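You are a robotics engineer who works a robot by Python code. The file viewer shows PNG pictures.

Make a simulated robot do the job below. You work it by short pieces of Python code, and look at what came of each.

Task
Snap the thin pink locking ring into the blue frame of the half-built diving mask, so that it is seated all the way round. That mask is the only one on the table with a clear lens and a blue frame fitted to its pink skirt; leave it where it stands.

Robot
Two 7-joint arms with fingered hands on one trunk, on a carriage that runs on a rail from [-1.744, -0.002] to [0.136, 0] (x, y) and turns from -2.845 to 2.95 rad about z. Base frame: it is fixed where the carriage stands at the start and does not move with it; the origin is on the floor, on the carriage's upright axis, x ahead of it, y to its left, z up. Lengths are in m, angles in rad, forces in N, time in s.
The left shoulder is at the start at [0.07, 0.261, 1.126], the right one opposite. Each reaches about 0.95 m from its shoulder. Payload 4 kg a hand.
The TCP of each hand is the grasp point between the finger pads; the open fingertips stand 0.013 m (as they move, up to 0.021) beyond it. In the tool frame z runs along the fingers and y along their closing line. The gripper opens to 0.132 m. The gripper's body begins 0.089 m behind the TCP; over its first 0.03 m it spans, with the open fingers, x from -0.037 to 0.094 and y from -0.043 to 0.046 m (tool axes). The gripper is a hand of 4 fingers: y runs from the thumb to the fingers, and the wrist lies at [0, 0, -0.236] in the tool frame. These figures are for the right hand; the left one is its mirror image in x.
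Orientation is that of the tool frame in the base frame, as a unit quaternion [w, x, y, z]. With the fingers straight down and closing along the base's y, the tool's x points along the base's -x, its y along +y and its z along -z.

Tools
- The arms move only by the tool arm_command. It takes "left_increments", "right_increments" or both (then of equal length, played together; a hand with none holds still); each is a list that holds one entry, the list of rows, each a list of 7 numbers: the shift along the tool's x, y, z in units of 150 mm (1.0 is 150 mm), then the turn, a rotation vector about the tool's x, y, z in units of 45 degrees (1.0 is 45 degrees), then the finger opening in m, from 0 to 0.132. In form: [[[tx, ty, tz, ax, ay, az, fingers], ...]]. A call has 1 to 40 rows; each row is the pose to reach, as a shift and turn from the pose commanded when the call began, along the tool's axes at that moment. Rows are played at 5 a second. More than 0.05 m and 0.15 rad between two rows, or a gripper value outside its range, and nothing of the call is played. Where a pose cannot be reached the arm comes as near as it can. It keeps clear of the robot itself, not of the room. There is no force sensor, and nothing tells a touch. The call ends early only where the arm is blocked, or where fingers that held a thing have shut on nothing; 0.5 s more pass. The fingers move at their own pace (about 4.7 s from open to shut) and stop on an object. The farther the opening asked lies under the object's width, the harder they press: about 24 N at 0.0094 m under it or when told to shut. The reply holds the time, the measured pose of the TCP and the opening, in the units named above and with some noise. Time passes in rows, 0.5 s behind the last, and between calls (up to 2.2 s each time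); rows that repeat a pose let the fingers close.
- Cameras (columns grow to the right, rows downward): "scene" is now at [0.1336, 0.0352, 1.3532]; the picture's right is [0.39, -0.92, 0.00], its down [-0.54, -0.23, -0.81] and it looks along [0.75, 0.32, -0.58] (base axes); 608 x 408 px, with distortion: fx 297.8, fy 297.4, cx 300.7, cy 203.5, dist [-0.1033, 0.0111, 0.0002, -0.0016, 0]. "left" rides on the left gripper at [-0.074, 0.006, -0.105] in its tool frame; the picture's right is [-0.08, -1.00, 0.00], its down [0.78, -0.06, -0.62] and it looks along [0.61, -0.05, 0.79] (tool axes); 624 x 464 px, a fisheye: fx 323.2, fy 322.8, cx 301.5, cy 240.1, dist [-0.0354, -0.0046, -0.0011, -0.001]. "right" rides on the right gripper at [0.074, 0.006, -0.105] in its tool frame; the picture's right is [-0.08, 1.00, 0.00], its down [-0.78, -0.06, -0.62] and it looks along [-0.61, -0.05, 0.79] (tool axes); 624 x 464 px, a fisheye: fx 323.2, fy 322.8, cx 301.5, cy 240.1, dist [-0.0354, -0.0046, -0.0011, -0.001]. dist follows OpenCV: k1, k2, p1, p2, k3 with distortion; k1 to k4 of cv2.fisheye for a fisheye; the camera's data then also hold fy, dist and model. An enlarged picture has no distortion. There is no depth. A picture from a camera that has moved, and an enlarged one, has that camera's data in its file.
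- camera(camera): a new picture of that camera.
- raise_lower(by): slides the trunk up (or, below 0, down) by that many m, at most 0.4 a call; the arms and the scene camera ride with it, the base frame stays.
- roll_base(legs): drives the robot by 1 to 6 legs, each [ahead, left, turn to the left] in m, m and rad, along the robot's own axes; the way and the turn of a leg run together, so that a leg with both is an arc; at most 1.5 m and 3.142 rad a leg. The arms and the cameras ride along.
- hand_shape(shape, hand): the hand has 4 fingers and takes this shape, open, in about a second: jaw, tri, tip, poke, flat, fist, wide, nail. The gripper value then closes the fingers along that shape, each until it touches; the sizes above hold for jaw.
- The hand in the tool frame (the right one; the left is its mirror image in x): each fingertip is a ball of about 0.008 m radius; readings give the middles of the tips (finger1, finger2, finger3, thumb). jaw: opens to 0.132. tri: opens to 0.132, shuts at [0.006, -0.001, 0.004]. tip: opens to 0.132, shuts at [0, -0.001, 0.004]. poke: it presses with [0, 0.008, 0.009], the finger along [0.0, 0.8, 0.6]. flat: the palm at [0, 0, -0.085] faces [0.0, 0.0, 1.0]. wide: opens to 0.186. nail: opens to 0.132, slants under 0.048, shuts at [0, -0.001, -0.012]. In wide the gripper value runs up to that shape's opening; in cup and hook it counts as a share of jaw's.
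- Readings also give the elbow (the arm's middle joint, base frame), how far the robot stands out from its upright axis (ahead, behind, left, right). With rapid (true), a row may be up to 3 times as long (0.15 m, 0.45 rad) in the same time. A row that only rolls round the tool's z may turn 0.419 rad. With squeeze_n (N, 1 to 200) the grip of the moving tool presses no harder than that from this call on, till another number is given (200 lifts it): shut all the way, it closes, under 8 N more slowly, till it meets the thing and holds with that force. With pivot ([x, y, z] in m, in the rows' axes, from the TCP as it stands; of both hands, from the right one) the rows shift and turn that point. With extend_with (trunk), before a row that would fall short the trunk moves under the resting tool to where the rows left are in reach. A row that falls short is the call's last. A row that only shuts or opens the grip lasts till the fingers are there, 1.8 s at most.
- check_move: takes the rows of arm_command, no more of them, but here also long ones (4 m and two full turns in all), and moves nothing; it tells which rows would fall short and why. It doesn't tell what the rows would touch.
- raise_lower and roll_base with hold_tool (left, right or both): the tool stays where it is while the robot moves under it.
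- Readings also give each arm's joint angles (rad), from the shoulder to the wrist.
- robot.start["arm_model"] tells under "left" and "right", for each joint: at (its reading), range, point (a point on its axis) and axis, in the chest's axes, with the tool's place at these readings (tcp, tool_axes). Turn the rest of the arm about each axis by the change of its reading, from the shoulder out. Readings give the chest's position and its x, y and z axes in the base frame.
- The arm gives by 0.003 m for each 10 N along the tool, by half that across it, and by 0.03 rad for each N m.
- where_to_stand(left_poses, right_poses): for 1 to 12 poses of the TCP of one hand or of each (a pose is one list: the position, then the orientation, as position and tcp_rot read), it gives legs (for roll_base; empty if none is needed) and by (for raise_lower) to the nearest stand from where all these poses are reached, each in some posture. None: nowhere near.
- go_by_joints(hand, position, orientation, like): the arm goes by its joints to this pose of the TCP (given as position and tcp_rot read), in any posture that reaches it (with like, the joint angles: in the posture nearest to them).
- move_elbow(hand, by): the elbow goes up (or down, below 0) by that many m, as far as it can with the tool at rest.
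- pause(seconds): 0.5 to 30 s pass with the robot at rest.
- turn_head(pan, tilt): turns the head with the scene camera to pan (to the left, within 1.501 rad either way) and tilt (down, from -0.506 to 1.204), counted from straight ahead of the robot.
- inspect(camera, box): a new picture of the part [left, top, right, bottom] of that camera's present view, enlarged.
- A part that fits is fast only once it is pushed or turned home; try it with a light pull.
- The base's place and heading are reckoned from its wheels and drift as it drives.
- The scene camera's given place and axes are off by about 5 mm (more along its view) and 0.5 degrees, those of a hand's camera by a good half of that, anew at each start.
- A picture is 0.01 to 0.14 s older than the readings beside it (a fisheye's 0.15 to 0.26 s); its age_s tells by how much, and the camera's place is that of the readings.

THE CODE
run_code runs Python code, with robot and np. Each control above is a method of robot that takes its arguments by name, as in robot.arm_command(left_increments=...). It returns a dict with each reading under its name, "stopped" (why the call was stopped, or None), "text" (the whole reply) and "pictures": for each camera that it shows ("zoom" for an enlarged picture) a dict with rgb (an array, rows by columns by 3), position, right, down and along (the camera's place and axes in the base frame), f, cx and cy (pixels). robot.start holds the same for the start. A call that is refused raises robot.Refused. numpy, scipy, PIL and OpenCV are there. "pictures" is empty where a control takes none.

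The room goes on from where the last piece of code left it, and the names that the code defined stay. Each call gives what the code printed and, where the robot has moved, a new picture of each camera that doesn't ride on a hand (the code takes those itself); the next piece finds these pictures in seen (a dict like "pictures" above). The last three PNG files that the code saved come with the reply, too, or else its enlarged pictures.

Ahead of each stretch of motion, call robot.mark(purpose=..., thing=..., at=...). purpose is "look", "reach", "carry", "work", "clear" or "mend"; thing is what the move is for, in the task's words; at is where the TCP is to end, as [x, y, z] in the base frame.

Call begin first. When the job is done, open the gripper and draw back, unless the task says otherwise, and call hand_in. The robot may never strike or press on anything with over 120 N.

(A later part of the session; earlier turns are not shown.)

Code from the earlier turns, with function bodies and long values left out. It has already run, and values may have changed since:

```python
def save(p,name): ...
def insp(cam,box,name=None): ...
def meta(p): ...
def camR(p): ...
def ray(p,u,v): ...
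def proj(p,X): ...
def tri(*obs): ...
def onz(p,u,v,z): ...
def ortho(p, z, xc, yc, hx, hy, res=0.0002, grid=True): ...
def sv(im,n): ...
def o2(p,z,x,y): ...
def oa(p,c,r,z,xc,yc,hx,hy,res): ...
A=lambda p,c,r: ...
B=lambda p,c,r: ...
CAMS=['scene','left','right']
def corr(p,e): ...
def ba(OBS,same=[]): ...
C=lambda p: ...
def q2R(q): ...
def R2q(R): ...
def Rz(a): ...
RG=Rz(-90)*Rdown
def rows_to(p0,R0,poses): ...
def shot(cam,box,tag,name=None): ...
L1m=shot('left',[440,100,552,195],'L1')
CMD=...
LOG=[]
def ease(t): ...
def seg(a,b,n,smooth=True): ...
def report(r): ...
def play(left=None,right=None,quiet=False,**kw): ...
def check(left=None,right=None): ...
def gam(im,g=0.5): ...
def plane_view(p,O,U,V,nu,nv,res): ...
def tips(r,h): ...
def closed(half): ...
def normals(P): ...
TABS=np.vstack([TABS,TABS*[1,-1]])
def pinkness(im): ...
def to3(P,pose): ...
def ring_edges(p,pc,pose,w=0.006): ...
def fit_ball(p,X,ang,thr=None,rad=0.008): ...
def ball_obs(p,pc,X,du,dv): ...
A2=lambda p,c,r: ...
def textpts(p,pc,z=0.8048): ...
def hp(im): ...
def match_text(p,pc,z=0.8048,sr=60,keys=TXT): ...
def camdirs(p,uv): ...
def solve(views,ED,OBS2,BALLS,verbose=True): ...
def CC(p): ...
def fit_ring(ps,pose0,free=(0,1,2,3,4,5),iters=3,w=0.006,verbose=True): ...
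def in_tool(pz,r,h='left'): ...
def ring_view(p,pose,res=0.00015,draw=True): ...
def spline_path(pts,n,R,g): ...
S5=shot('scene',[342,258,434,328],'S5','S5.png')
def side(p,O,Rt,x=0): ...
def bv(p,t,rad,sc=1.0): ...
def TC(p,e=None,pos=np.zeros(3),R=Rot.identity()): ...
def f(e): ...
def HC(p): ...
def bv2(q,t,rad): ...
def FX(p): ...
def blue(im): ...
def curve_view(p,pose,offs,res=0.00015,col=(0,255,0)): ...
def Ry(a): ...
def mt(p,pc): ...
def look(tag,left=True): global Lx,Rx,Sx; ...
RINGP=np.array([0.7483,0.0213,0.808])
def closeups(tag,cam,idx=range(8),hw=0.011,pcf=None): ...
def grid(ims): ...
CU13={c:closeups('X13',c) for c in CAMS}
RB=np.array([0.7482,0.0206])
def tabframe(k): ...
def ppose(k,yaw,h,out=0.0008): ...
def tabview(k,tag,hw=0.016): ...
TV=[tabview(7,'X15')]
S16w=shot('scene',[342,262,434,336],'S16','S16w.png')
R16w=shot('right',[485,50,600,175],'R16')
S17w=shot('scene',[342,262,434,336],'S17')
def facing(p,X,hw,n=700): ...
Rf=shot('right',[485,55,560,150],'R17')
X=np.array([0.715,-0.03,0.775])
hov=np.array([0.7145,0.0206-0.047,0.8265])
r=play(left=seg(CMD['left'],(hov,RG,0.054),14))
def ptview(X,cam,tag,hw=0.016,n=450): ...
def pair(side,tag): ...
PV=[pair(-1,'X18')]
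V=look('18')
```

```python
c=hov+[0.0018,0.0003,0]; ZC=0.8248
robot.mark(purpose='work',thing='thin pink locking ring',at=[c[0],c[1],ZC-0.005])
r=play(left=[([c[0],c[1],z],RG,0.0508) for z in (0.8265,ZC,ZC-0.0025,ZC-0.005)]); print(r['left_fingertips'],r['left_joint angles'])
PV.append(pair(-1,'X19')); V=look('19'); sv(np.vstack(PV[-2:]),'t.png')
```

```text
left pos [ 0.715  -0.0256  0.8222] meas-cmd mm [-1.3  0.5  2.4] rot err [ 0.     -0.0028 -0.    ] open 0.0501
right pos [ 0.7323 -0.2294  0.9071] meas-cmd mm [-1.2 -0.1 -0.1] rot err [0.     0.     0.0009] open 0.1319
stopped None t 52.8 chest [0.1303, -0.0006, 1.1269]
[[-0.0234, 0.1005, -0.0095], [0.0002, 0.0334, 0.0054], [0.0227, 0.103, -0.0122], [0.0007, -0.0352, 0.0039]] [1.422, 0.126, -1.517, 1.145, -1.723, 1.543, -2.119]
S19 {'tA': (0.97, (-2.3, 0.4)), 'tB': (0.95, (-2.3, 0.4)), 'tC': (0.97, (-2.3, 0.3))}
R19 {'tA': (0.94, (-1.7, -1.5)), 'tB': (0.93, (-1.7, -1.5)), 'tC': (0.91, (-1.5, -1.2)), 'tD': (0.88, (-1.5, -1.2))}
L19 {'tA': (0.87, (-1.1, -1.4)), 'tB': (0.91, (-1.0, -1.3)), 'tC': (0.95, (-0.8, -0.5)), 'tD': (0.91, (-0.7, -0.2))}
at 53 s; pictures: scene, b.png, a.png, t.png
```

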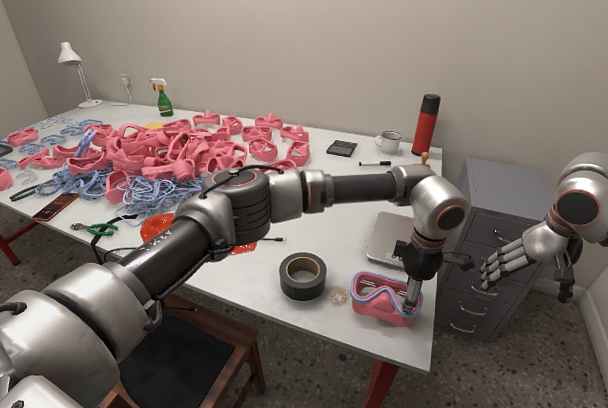

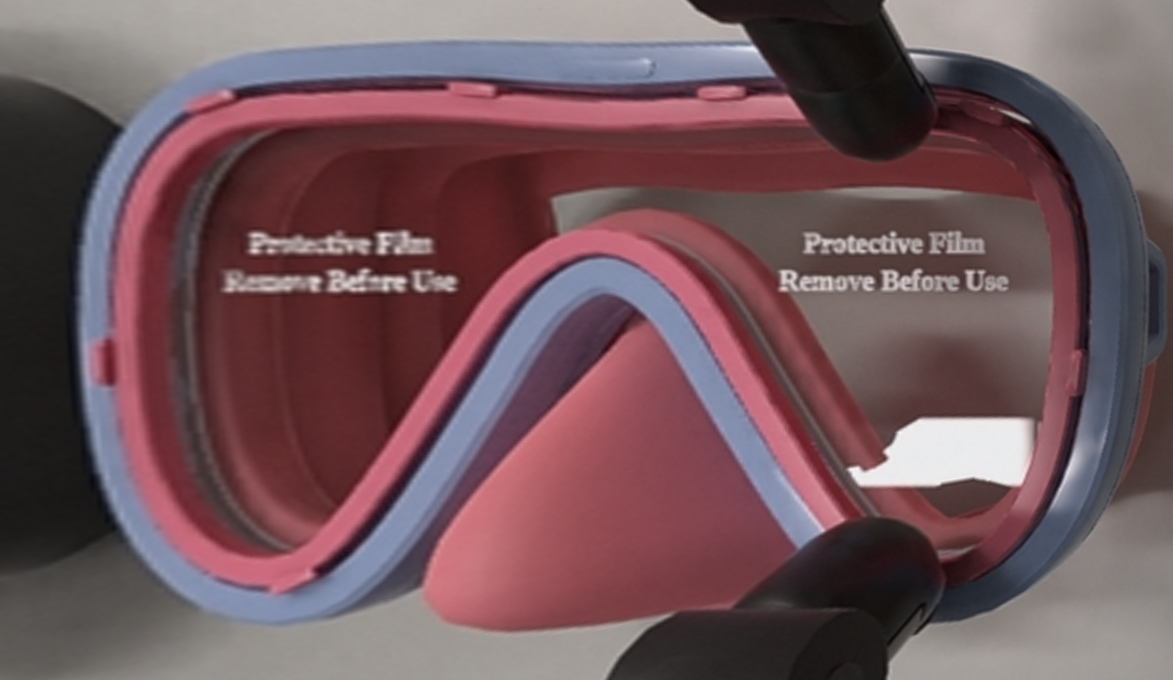

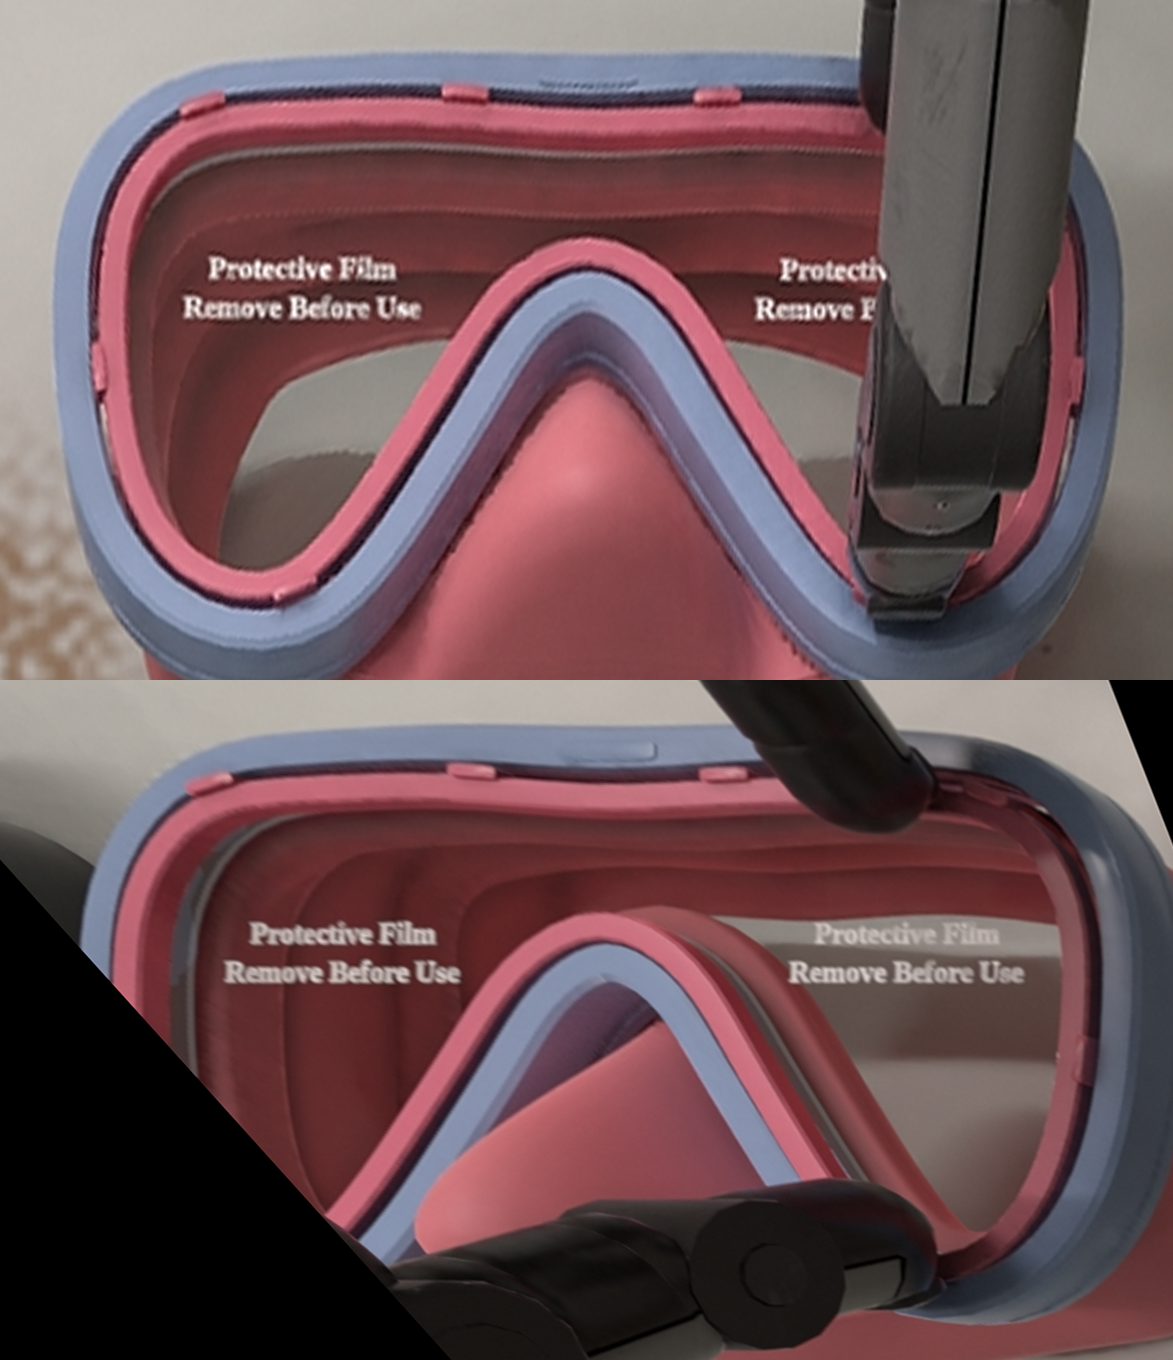

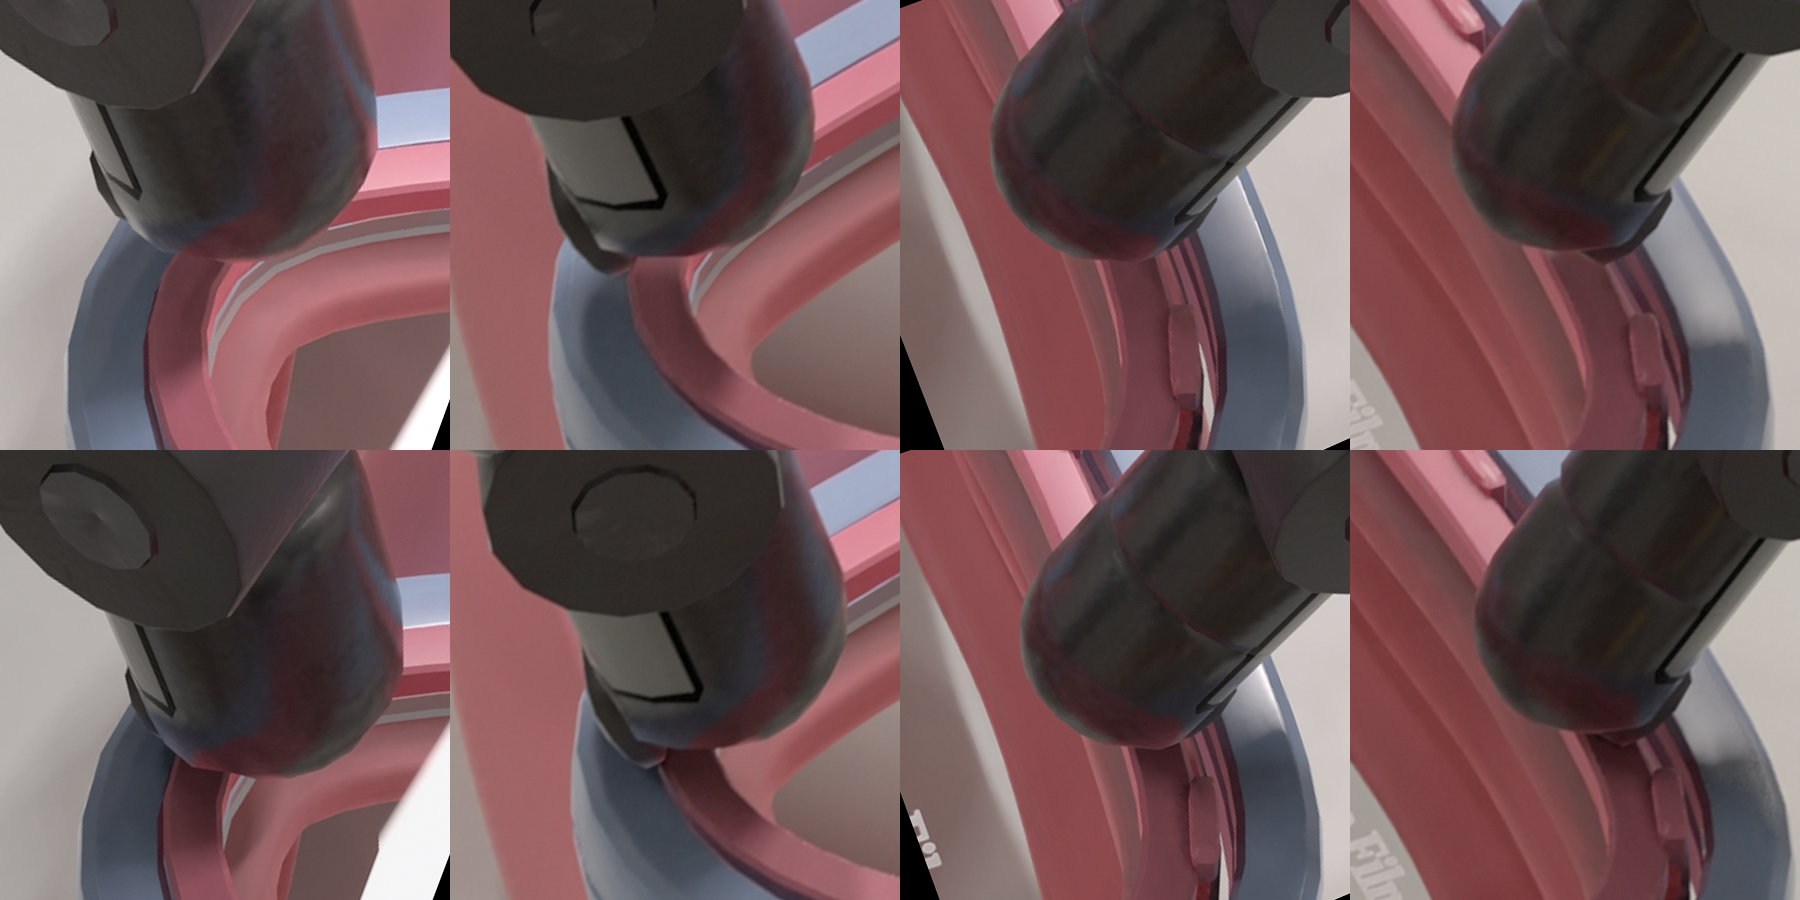

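```python
RQ=Ry(-1.4)*RG
c=hov+[0.0018-0.0003,0.0003,0]; ZC=0.8232
robot.mark(purpose='work',thing='thin pink locking ring',at=[c[0],c[1],ZC-0.007])
r=play(left=[([c[0],c[1],z],RQ,g) for z,g in ((ZC+0.002,0.0508),(ZC+0.0025,0.0477),(ZC+0.001,0.0477),(ZC-0.001,0.0477),(ZC-0.004,0.0477),(ZC-0.007,0.0477))]); print(r['left_fingertips'],r['left_joint angles'])
PV.append(pair(-1,'X20')); V=look('20'); sv(np.vstack(PV[-2:]),'t.png')
```

```text
left pos [ 0.7134 -0.0267  0.8205] meas-cmd mm [-2.6 -0.6  4.3] rot err [-0.0014  0.0004 -0.0028] open 0.0459
right pos [ 0.7336 -0.228   0.9076] meas-cmd mm [0.1 1.3 0.4] rot err [-0.     -0.002   0.0009] open 0.1319
stopped None t 54.7 chest [0.1297, 0.0002, 1.1258]
[[-0.0232, 0.1029, -0.0123], [-0.0003, 0.0292, 0.0049], [0.0233, 0.1014, -0.0118], [-0.0004, -0.034, 0.0041]] [1.422, 0.129, -1.522, 1.162, -1.737, 1.529, -2.103]
S20 {'tA': (0.97, (-4.7, -0.1)), 'tB': (0.97, (-4.7, -0.1)), 'tC': (0.96, (-4.7, -0.1))}
R20 {'tA': (0.9, (-4.0, -1.6)), 'tB': (0.91, (-4.0, -1.6)), 'tC': (0.89, (-3.8, -1.6)), 'tD': (0.82, (-3.7, -1.6))}
L20 {'tA': (0.84, (-2.9, -3.8)), 'tB': (0.85, (-2.8, -3.4)), 'tC': (0.88, (-2.5, -1.3)), 'tD': (0.88, (-2.4, -0.7))}
at 55 s; pictures: scene, b.png, a.png, t.png
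```

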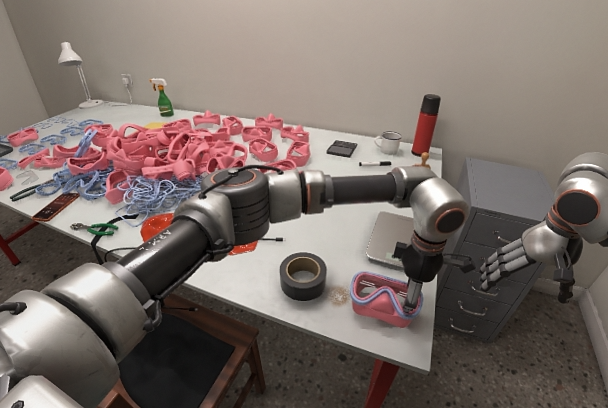

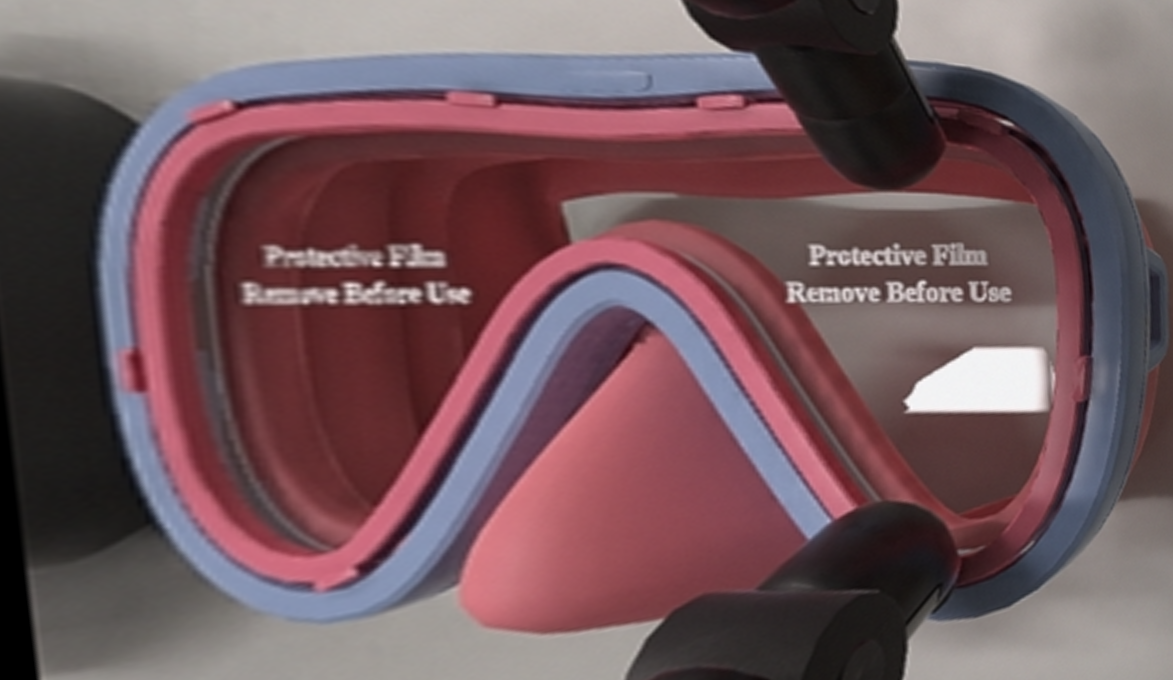

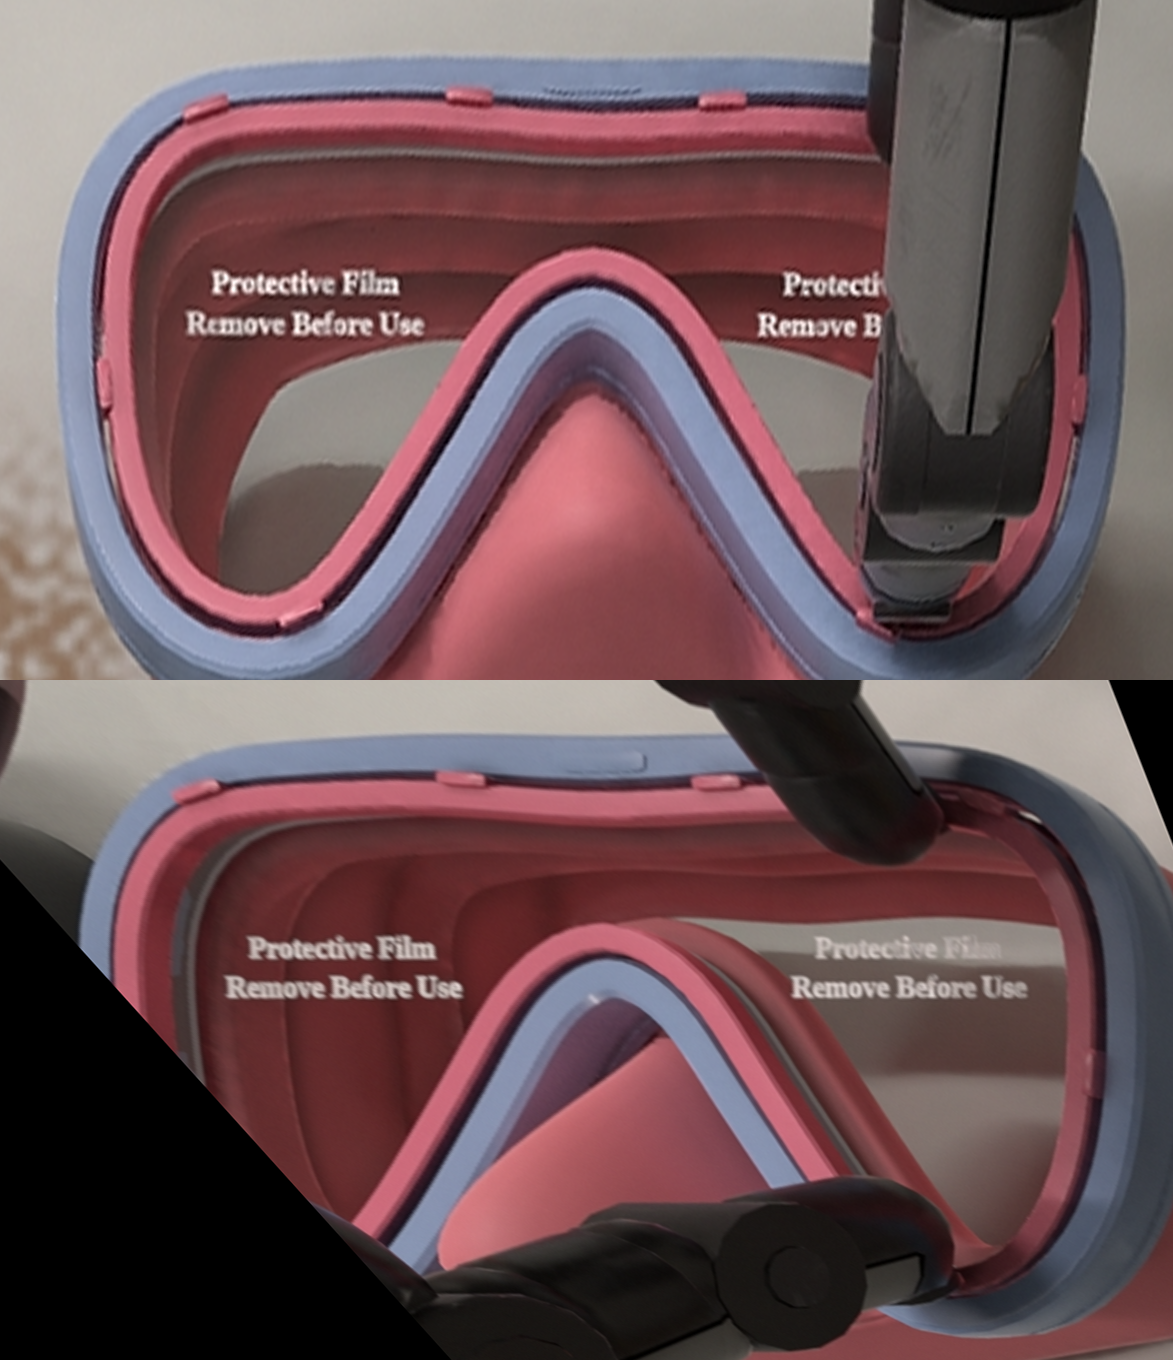

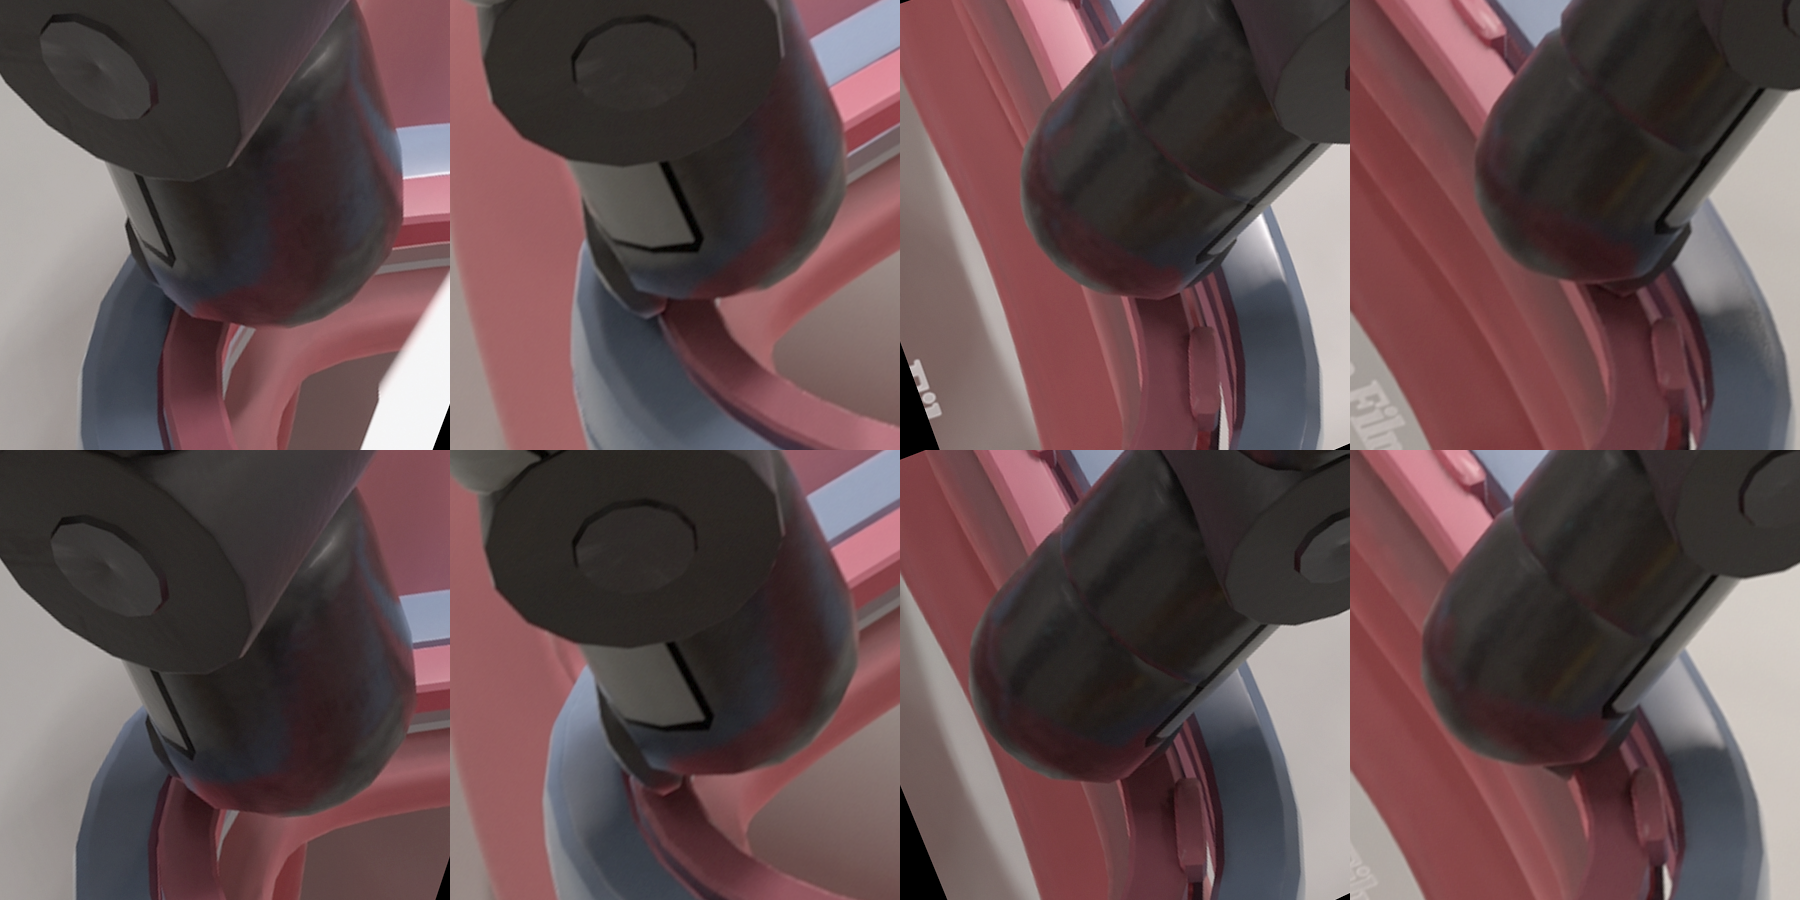

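```python
CU20={c:closeups('X20',c) for c in CAMS}
sv(grid([CU13['right'][k] for k in (1,2,5,6)]+[CU20['right'][k] for k in (1,2,5,6)]+[CU20['left'][k] for k in (1,2,5,6)]),'a.png')
sv(grid(CU20['scene']),'b.png')
```

```text
at 55 s; pictures: a.png, b.png
```

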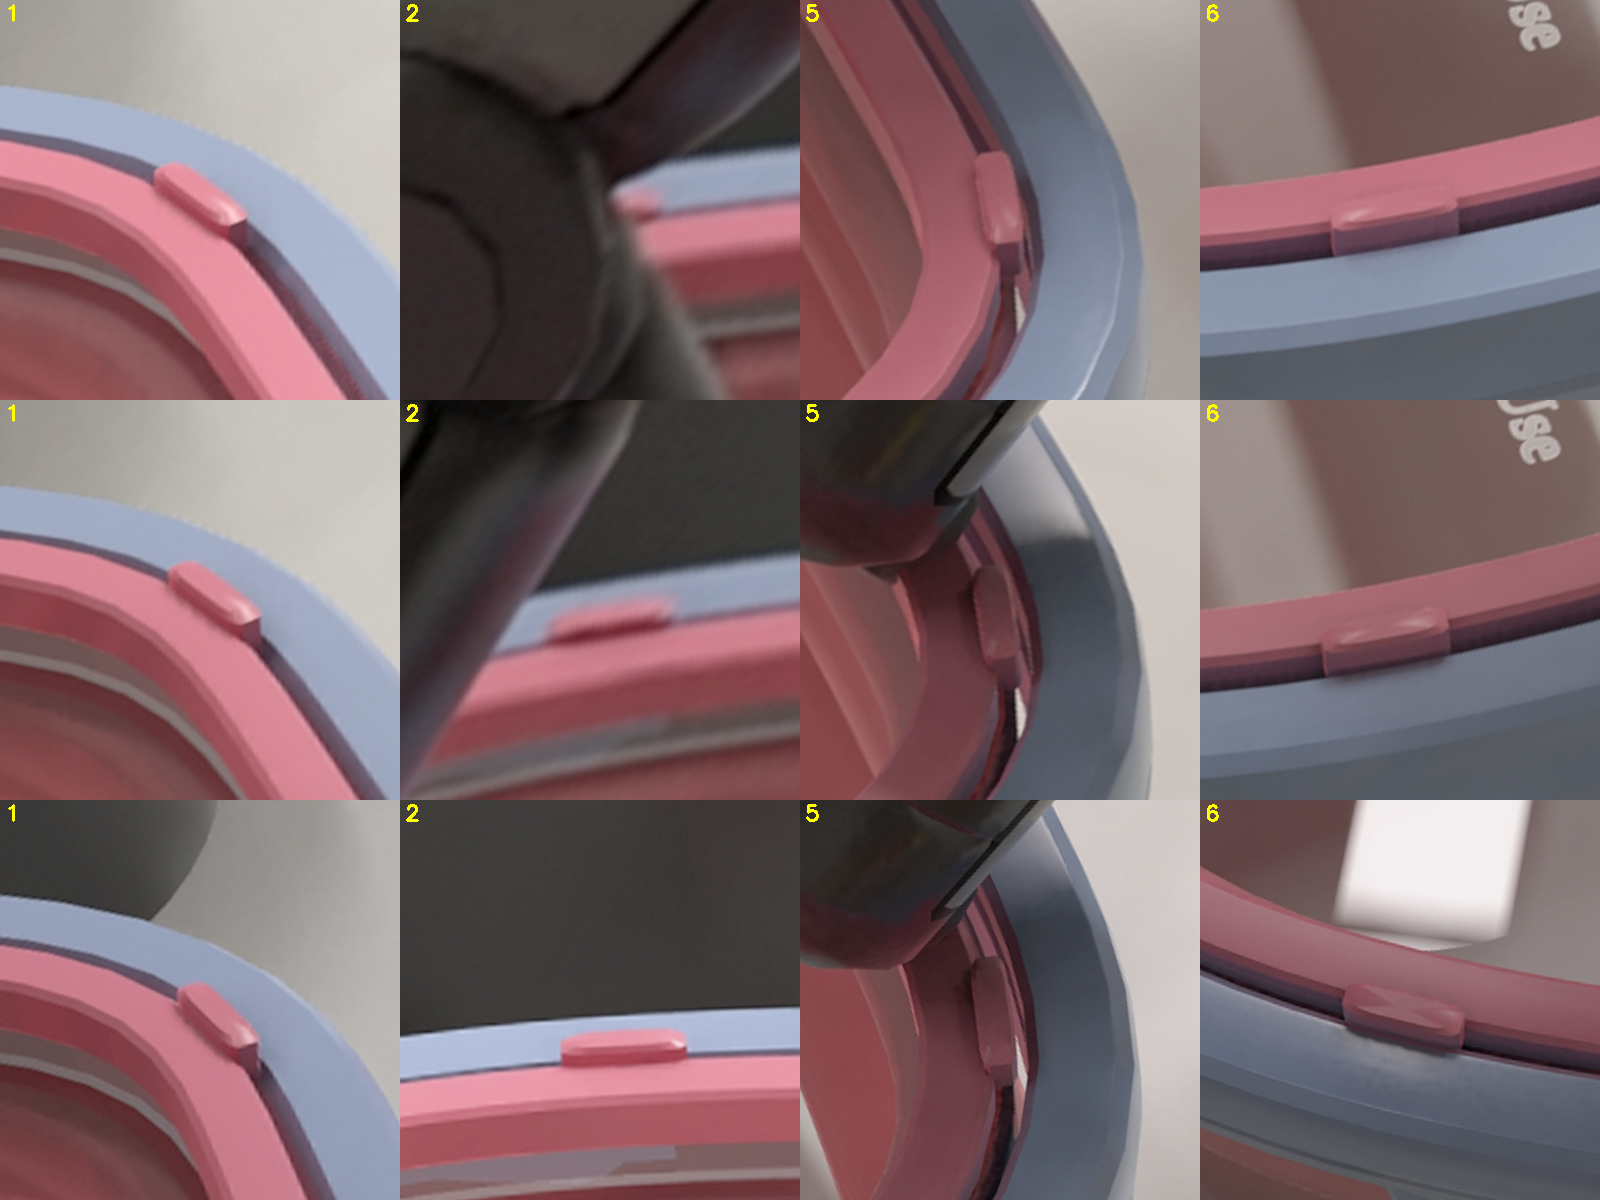

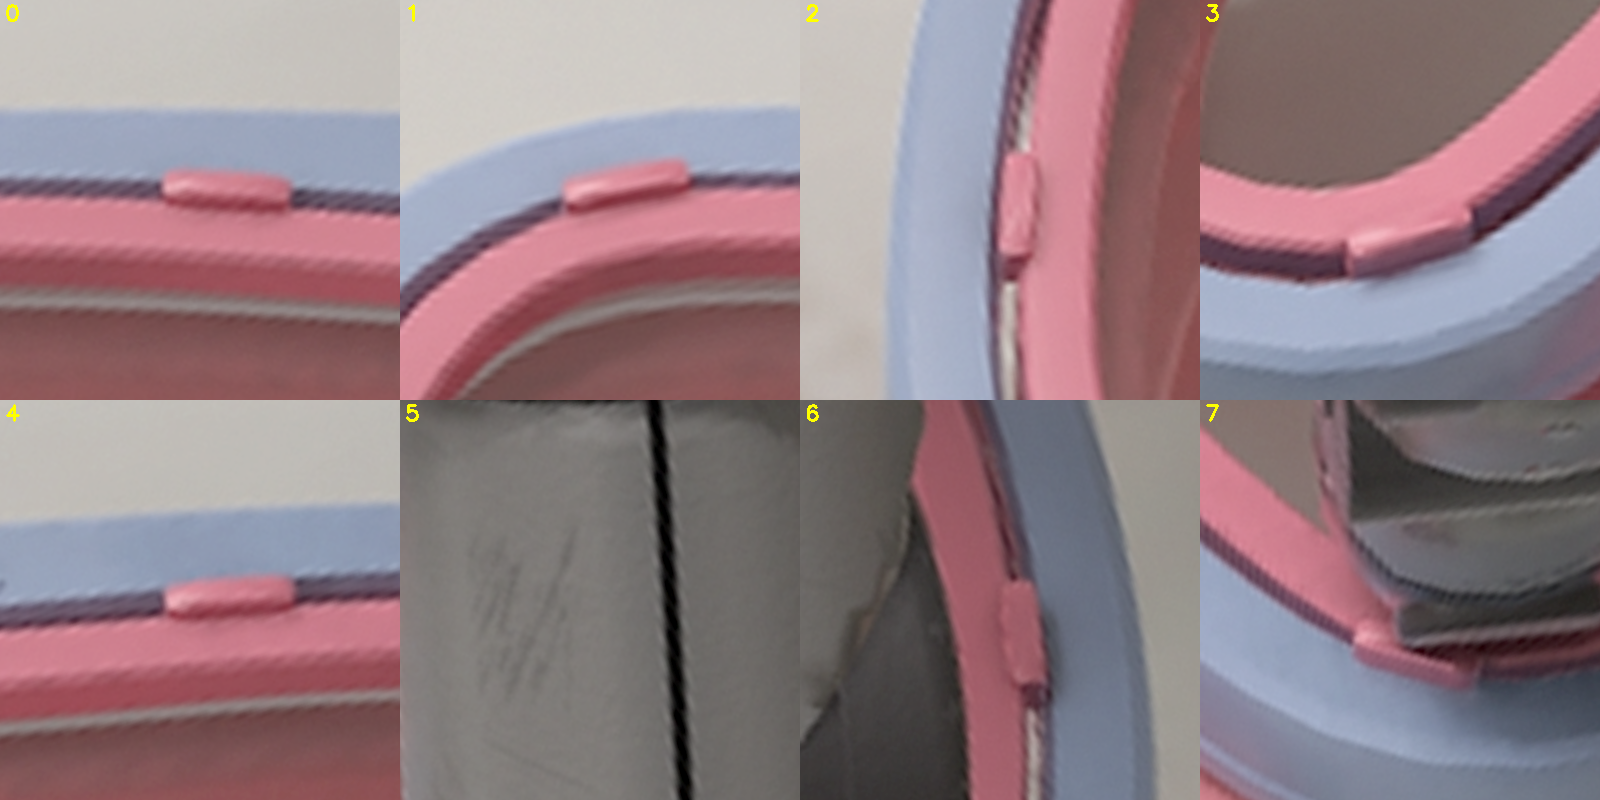

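```python
robot.mark(purpose='work',thing='thin pink locking ring',at=[c[0]+0.003,c[1],ZC-0.013])
r=play(left=[([c[0]+dx,c[1],z],RQ,g) for dx,z,g in ((0.0015,ZC-0.009,0.051),(0.0025,ZC-0.011,0.051),(0.003,ZC-0.013,0.051))]); print(r['left_fingertips'],r['left_joint angles'])
def HC(p):
    rr=LOG[-1][0]; d=np.array(rr['left_position'])-CMD['left'][0]
    return TC(p,None,CMD['left'][0]+(d if d[2]>0.002 else 0),CMD['left'][1])
PV.append(pair(-1,'X21')); V=look('21',left=False); sv(np.vstack(PV[-2:]),'t.png')
CU21={c_:closeups('X21',c_) for c_ in CAMS}
sv(grid([CU20['right'][k] for k in (1,2,5,6)]+[CU21['right'][k] for k in (1,2,5,6)]+[CU21['left'][k] for k in (1,2,5,6)]),'c.png')
```

```text
left pos [ 0.7158 -0.0277  0.821 ] meas-cmd mm [-3.2 -1.6 10.8] rot err [-0.0028  0.0046 -0.0014] open 0.0481
right pos [ 0.7325 -0.2279  0.9085] meas-cmd mm [-1.   1.4  1.3] rot err [-0.     -0.004   0.0009] open 0.1319
stopped None t 55.8 chest [0.1282, -0.0, 1.1259]
[[-0.0232, 0.1029, -0.0123], [0.0001, 0.0288, 0.0043], [0.0233, 0.1014, -0.0118], [0.0001, -0.0342, 0.0031]] [1.419, 0.124, -1.52, 1.145, -1.733, 1.527, -2.115]
S21 {'tA': (0.97, (-3.7, -0.6)), 'tB': (0.96, (-3.7, -0.6)), 'tC': (0.96, (-3.6, -0.4))}
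R21 {'tA': (0.92, (-2.6, -3.0)), 'tB': (0.92, (-2.6, -3.0)), 'tC': (0.89, (-2.2, -2.8)), 'tD': (0.85, (-2.2, -2.7))}
at 56 s; pictures: scene, a.png, t.png, c.png
```

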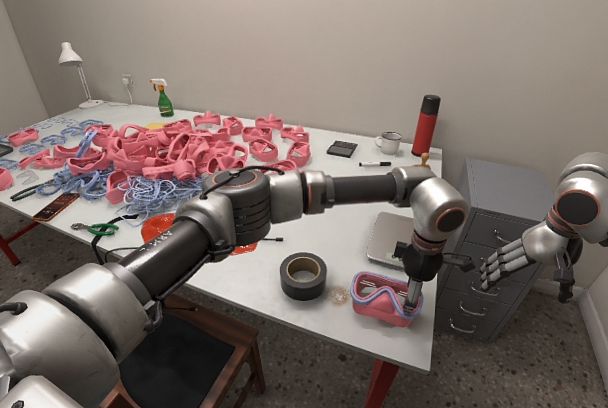

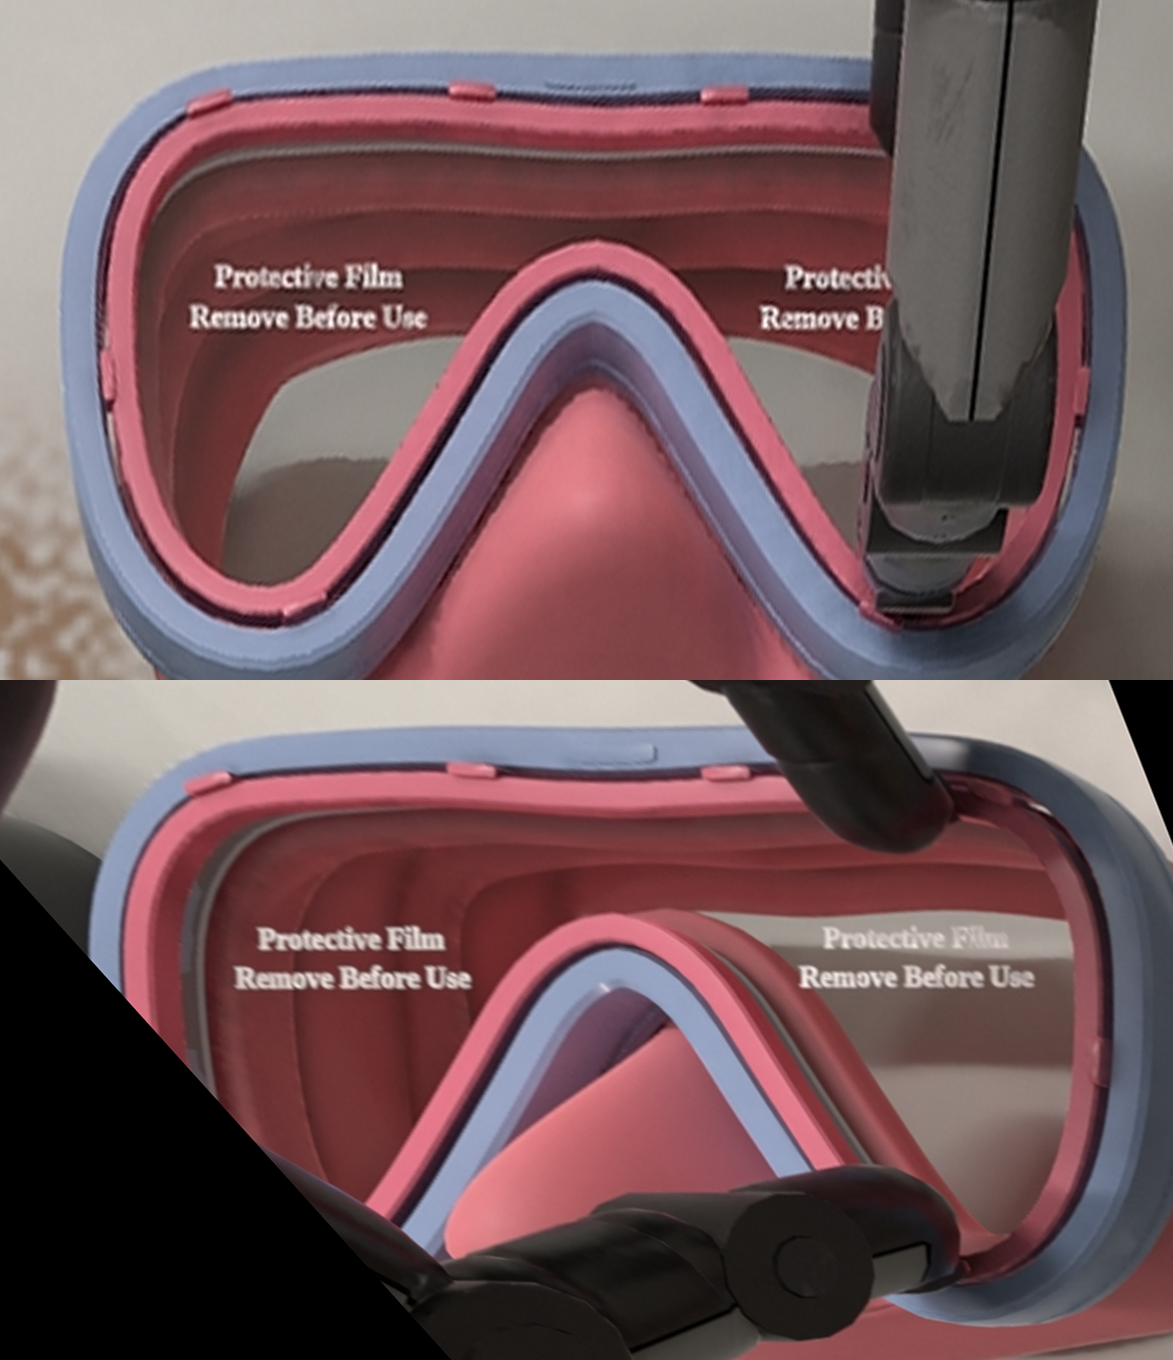

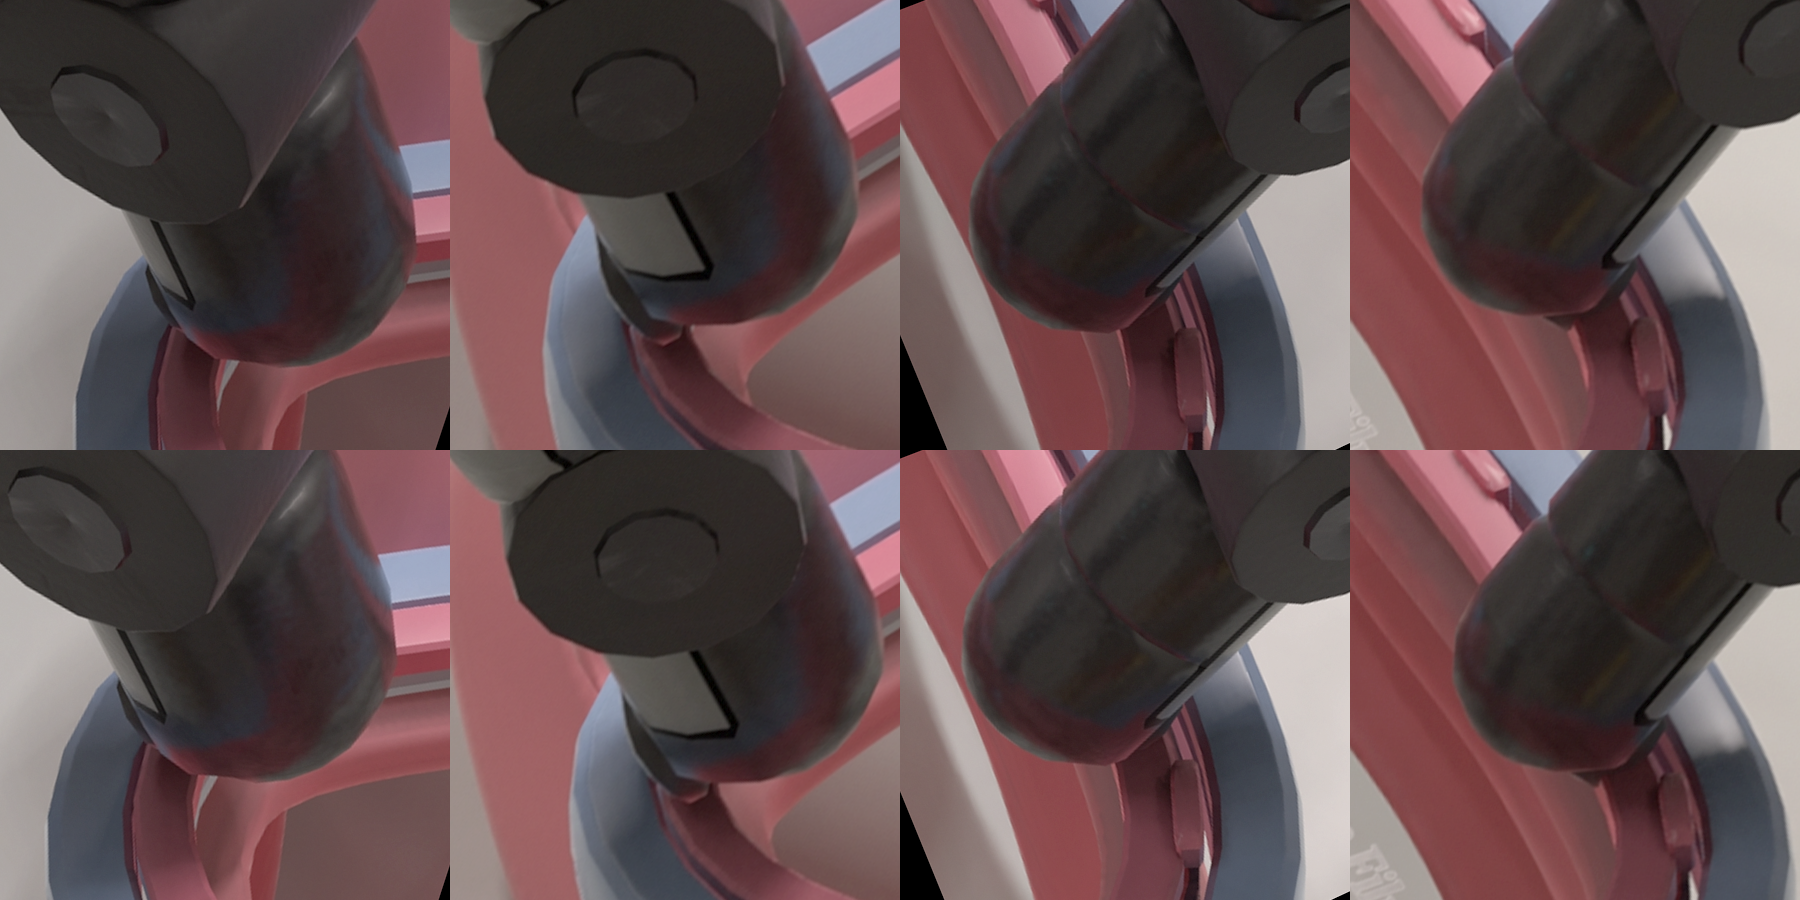

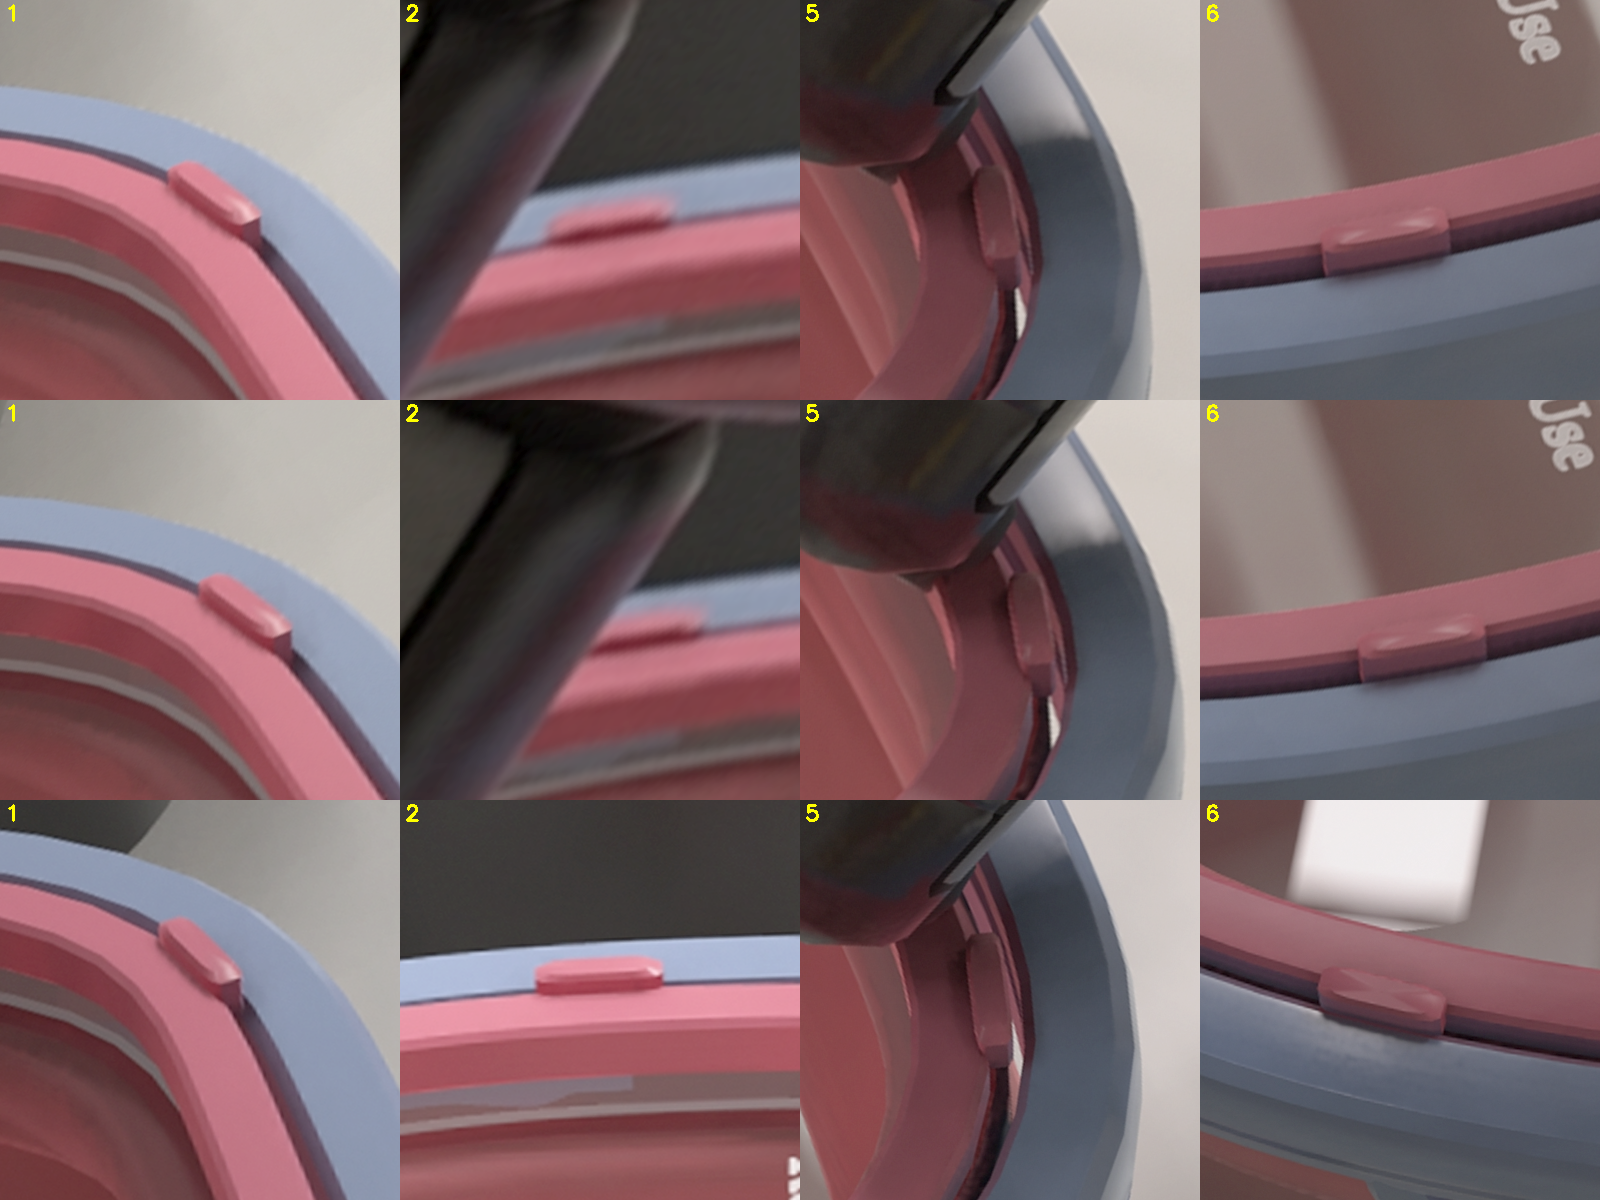

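```python
t3=RB+TABS[3]; t1=RB+TABS[1]; print(t3,t1,np.linalg.norm(t1-t3))
yw=np.degrees(np.arctan2(*(t1-t3)[::-1])); RL=Rz(yw)*Ry(-0.7)*RG
cL=np.r_[(t1+t3)/2+Rz(yw).apply([0.0022,0,0])[:2],0.8272]; print(yw,cL)
robot.mark(purpose='reach',thing='thin pink locking ring',at=list(cL))
p0=CMD['left'][0]; up=np.array([c[0],c[1],0.8235])
path=[(p0+(up-p0)*s,RQ,0.051) for s in (0.35,1.0)]
pp=spline_path([up,up+[0,0.002,0.036],[cL[0],cL[1]-0.004,0.861],cL],12,RQ,0.051)
path+=[(p,q[1],g) for (p,_,g),q in zip(pp,seg((up,RQ,0.051),(cL,RL,0.051),12))]
print(np.round([p[0] for p in path],3))
r=play(left=path); print(r['left_fingertips'])
V=look('22')
CU22={c_:closeups('X22',c_) for c_ in CAMS}
sv(grid(CU22['right']),'c.png'); sv(grid([CU22['left'][k] for k in (3,1,7,4)]+[CU22['scene'][k] for k in (3,5,6,7)]),'d.png')
```

```text
[0.6767 0.0641] [0.7489 0.0789] 0.07370128899822584
11.584364657219275 [0.71495519 0.07194178 0.8272    ]
[[ 0.718 -0.026  0.815]
 [ 0.716 -0.026  0.824]
 [ 0.716 -0.026  0.826]
 [ 0.716 -0.026  0.834]
 [ 0.716 -0.024  0.846]
 [ 0.716 -0.013  0.855]
 [ 0.716  0.003  0.859]
 [ 0.715  0.021  0.86 ]
 [ 0.715  0.039  0.86 ]
 [ 0.715  0.056  0.857]
 [ 0.715  0.068  0.849]
 [ 0.715  0.071  0.838]
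 [ 0.715  0.072  0.83 ]
 [ 0.715  0.072  0.827]]
left pos [0.7155 0.0703 0.8272] meas-cmd mm [ 0.5 -1.6  0. ] rot err [ 0.0062 -0.0028 -0.0024] open 0.0508
right pos [ 0.7356 -0.2292  0.9075] meas-cmd mm [2.1 0.1 0.3] rot err [0.     0.     0.0009] open 0.1319
stopped None t 59.0 chest [0.1311, -0.001, 1.1266]
[[-0.0225, 0.1016, -0.0126], [0.0002, 0.0339, 0.0048], [0.0234, 0.1026, -0.0113], [-0.0003, -0.0344, 0.0041]]
S22 {'tC': (0.95, (-2.3, -0.1)), 'tD': (0.97, (-2.2, -0.2))}
R22 {'tA': (0.91, (-2.6, -1.3)), 'tB': (0.87, (-2.5, -1.3)), 'tC': (0.93, (-2.0, -1.1)), 'tD': (0.93, (-1.9, -1.1))}
L22 {'tA': (0.94, (-3.7, 0.9)), 'tB': (0.77, (-3.5, 1.0)), 'tC': (0.94, (-3.0, 1.5))}
at 59 s; pictures: scene, a.png, c.png, d.png
```

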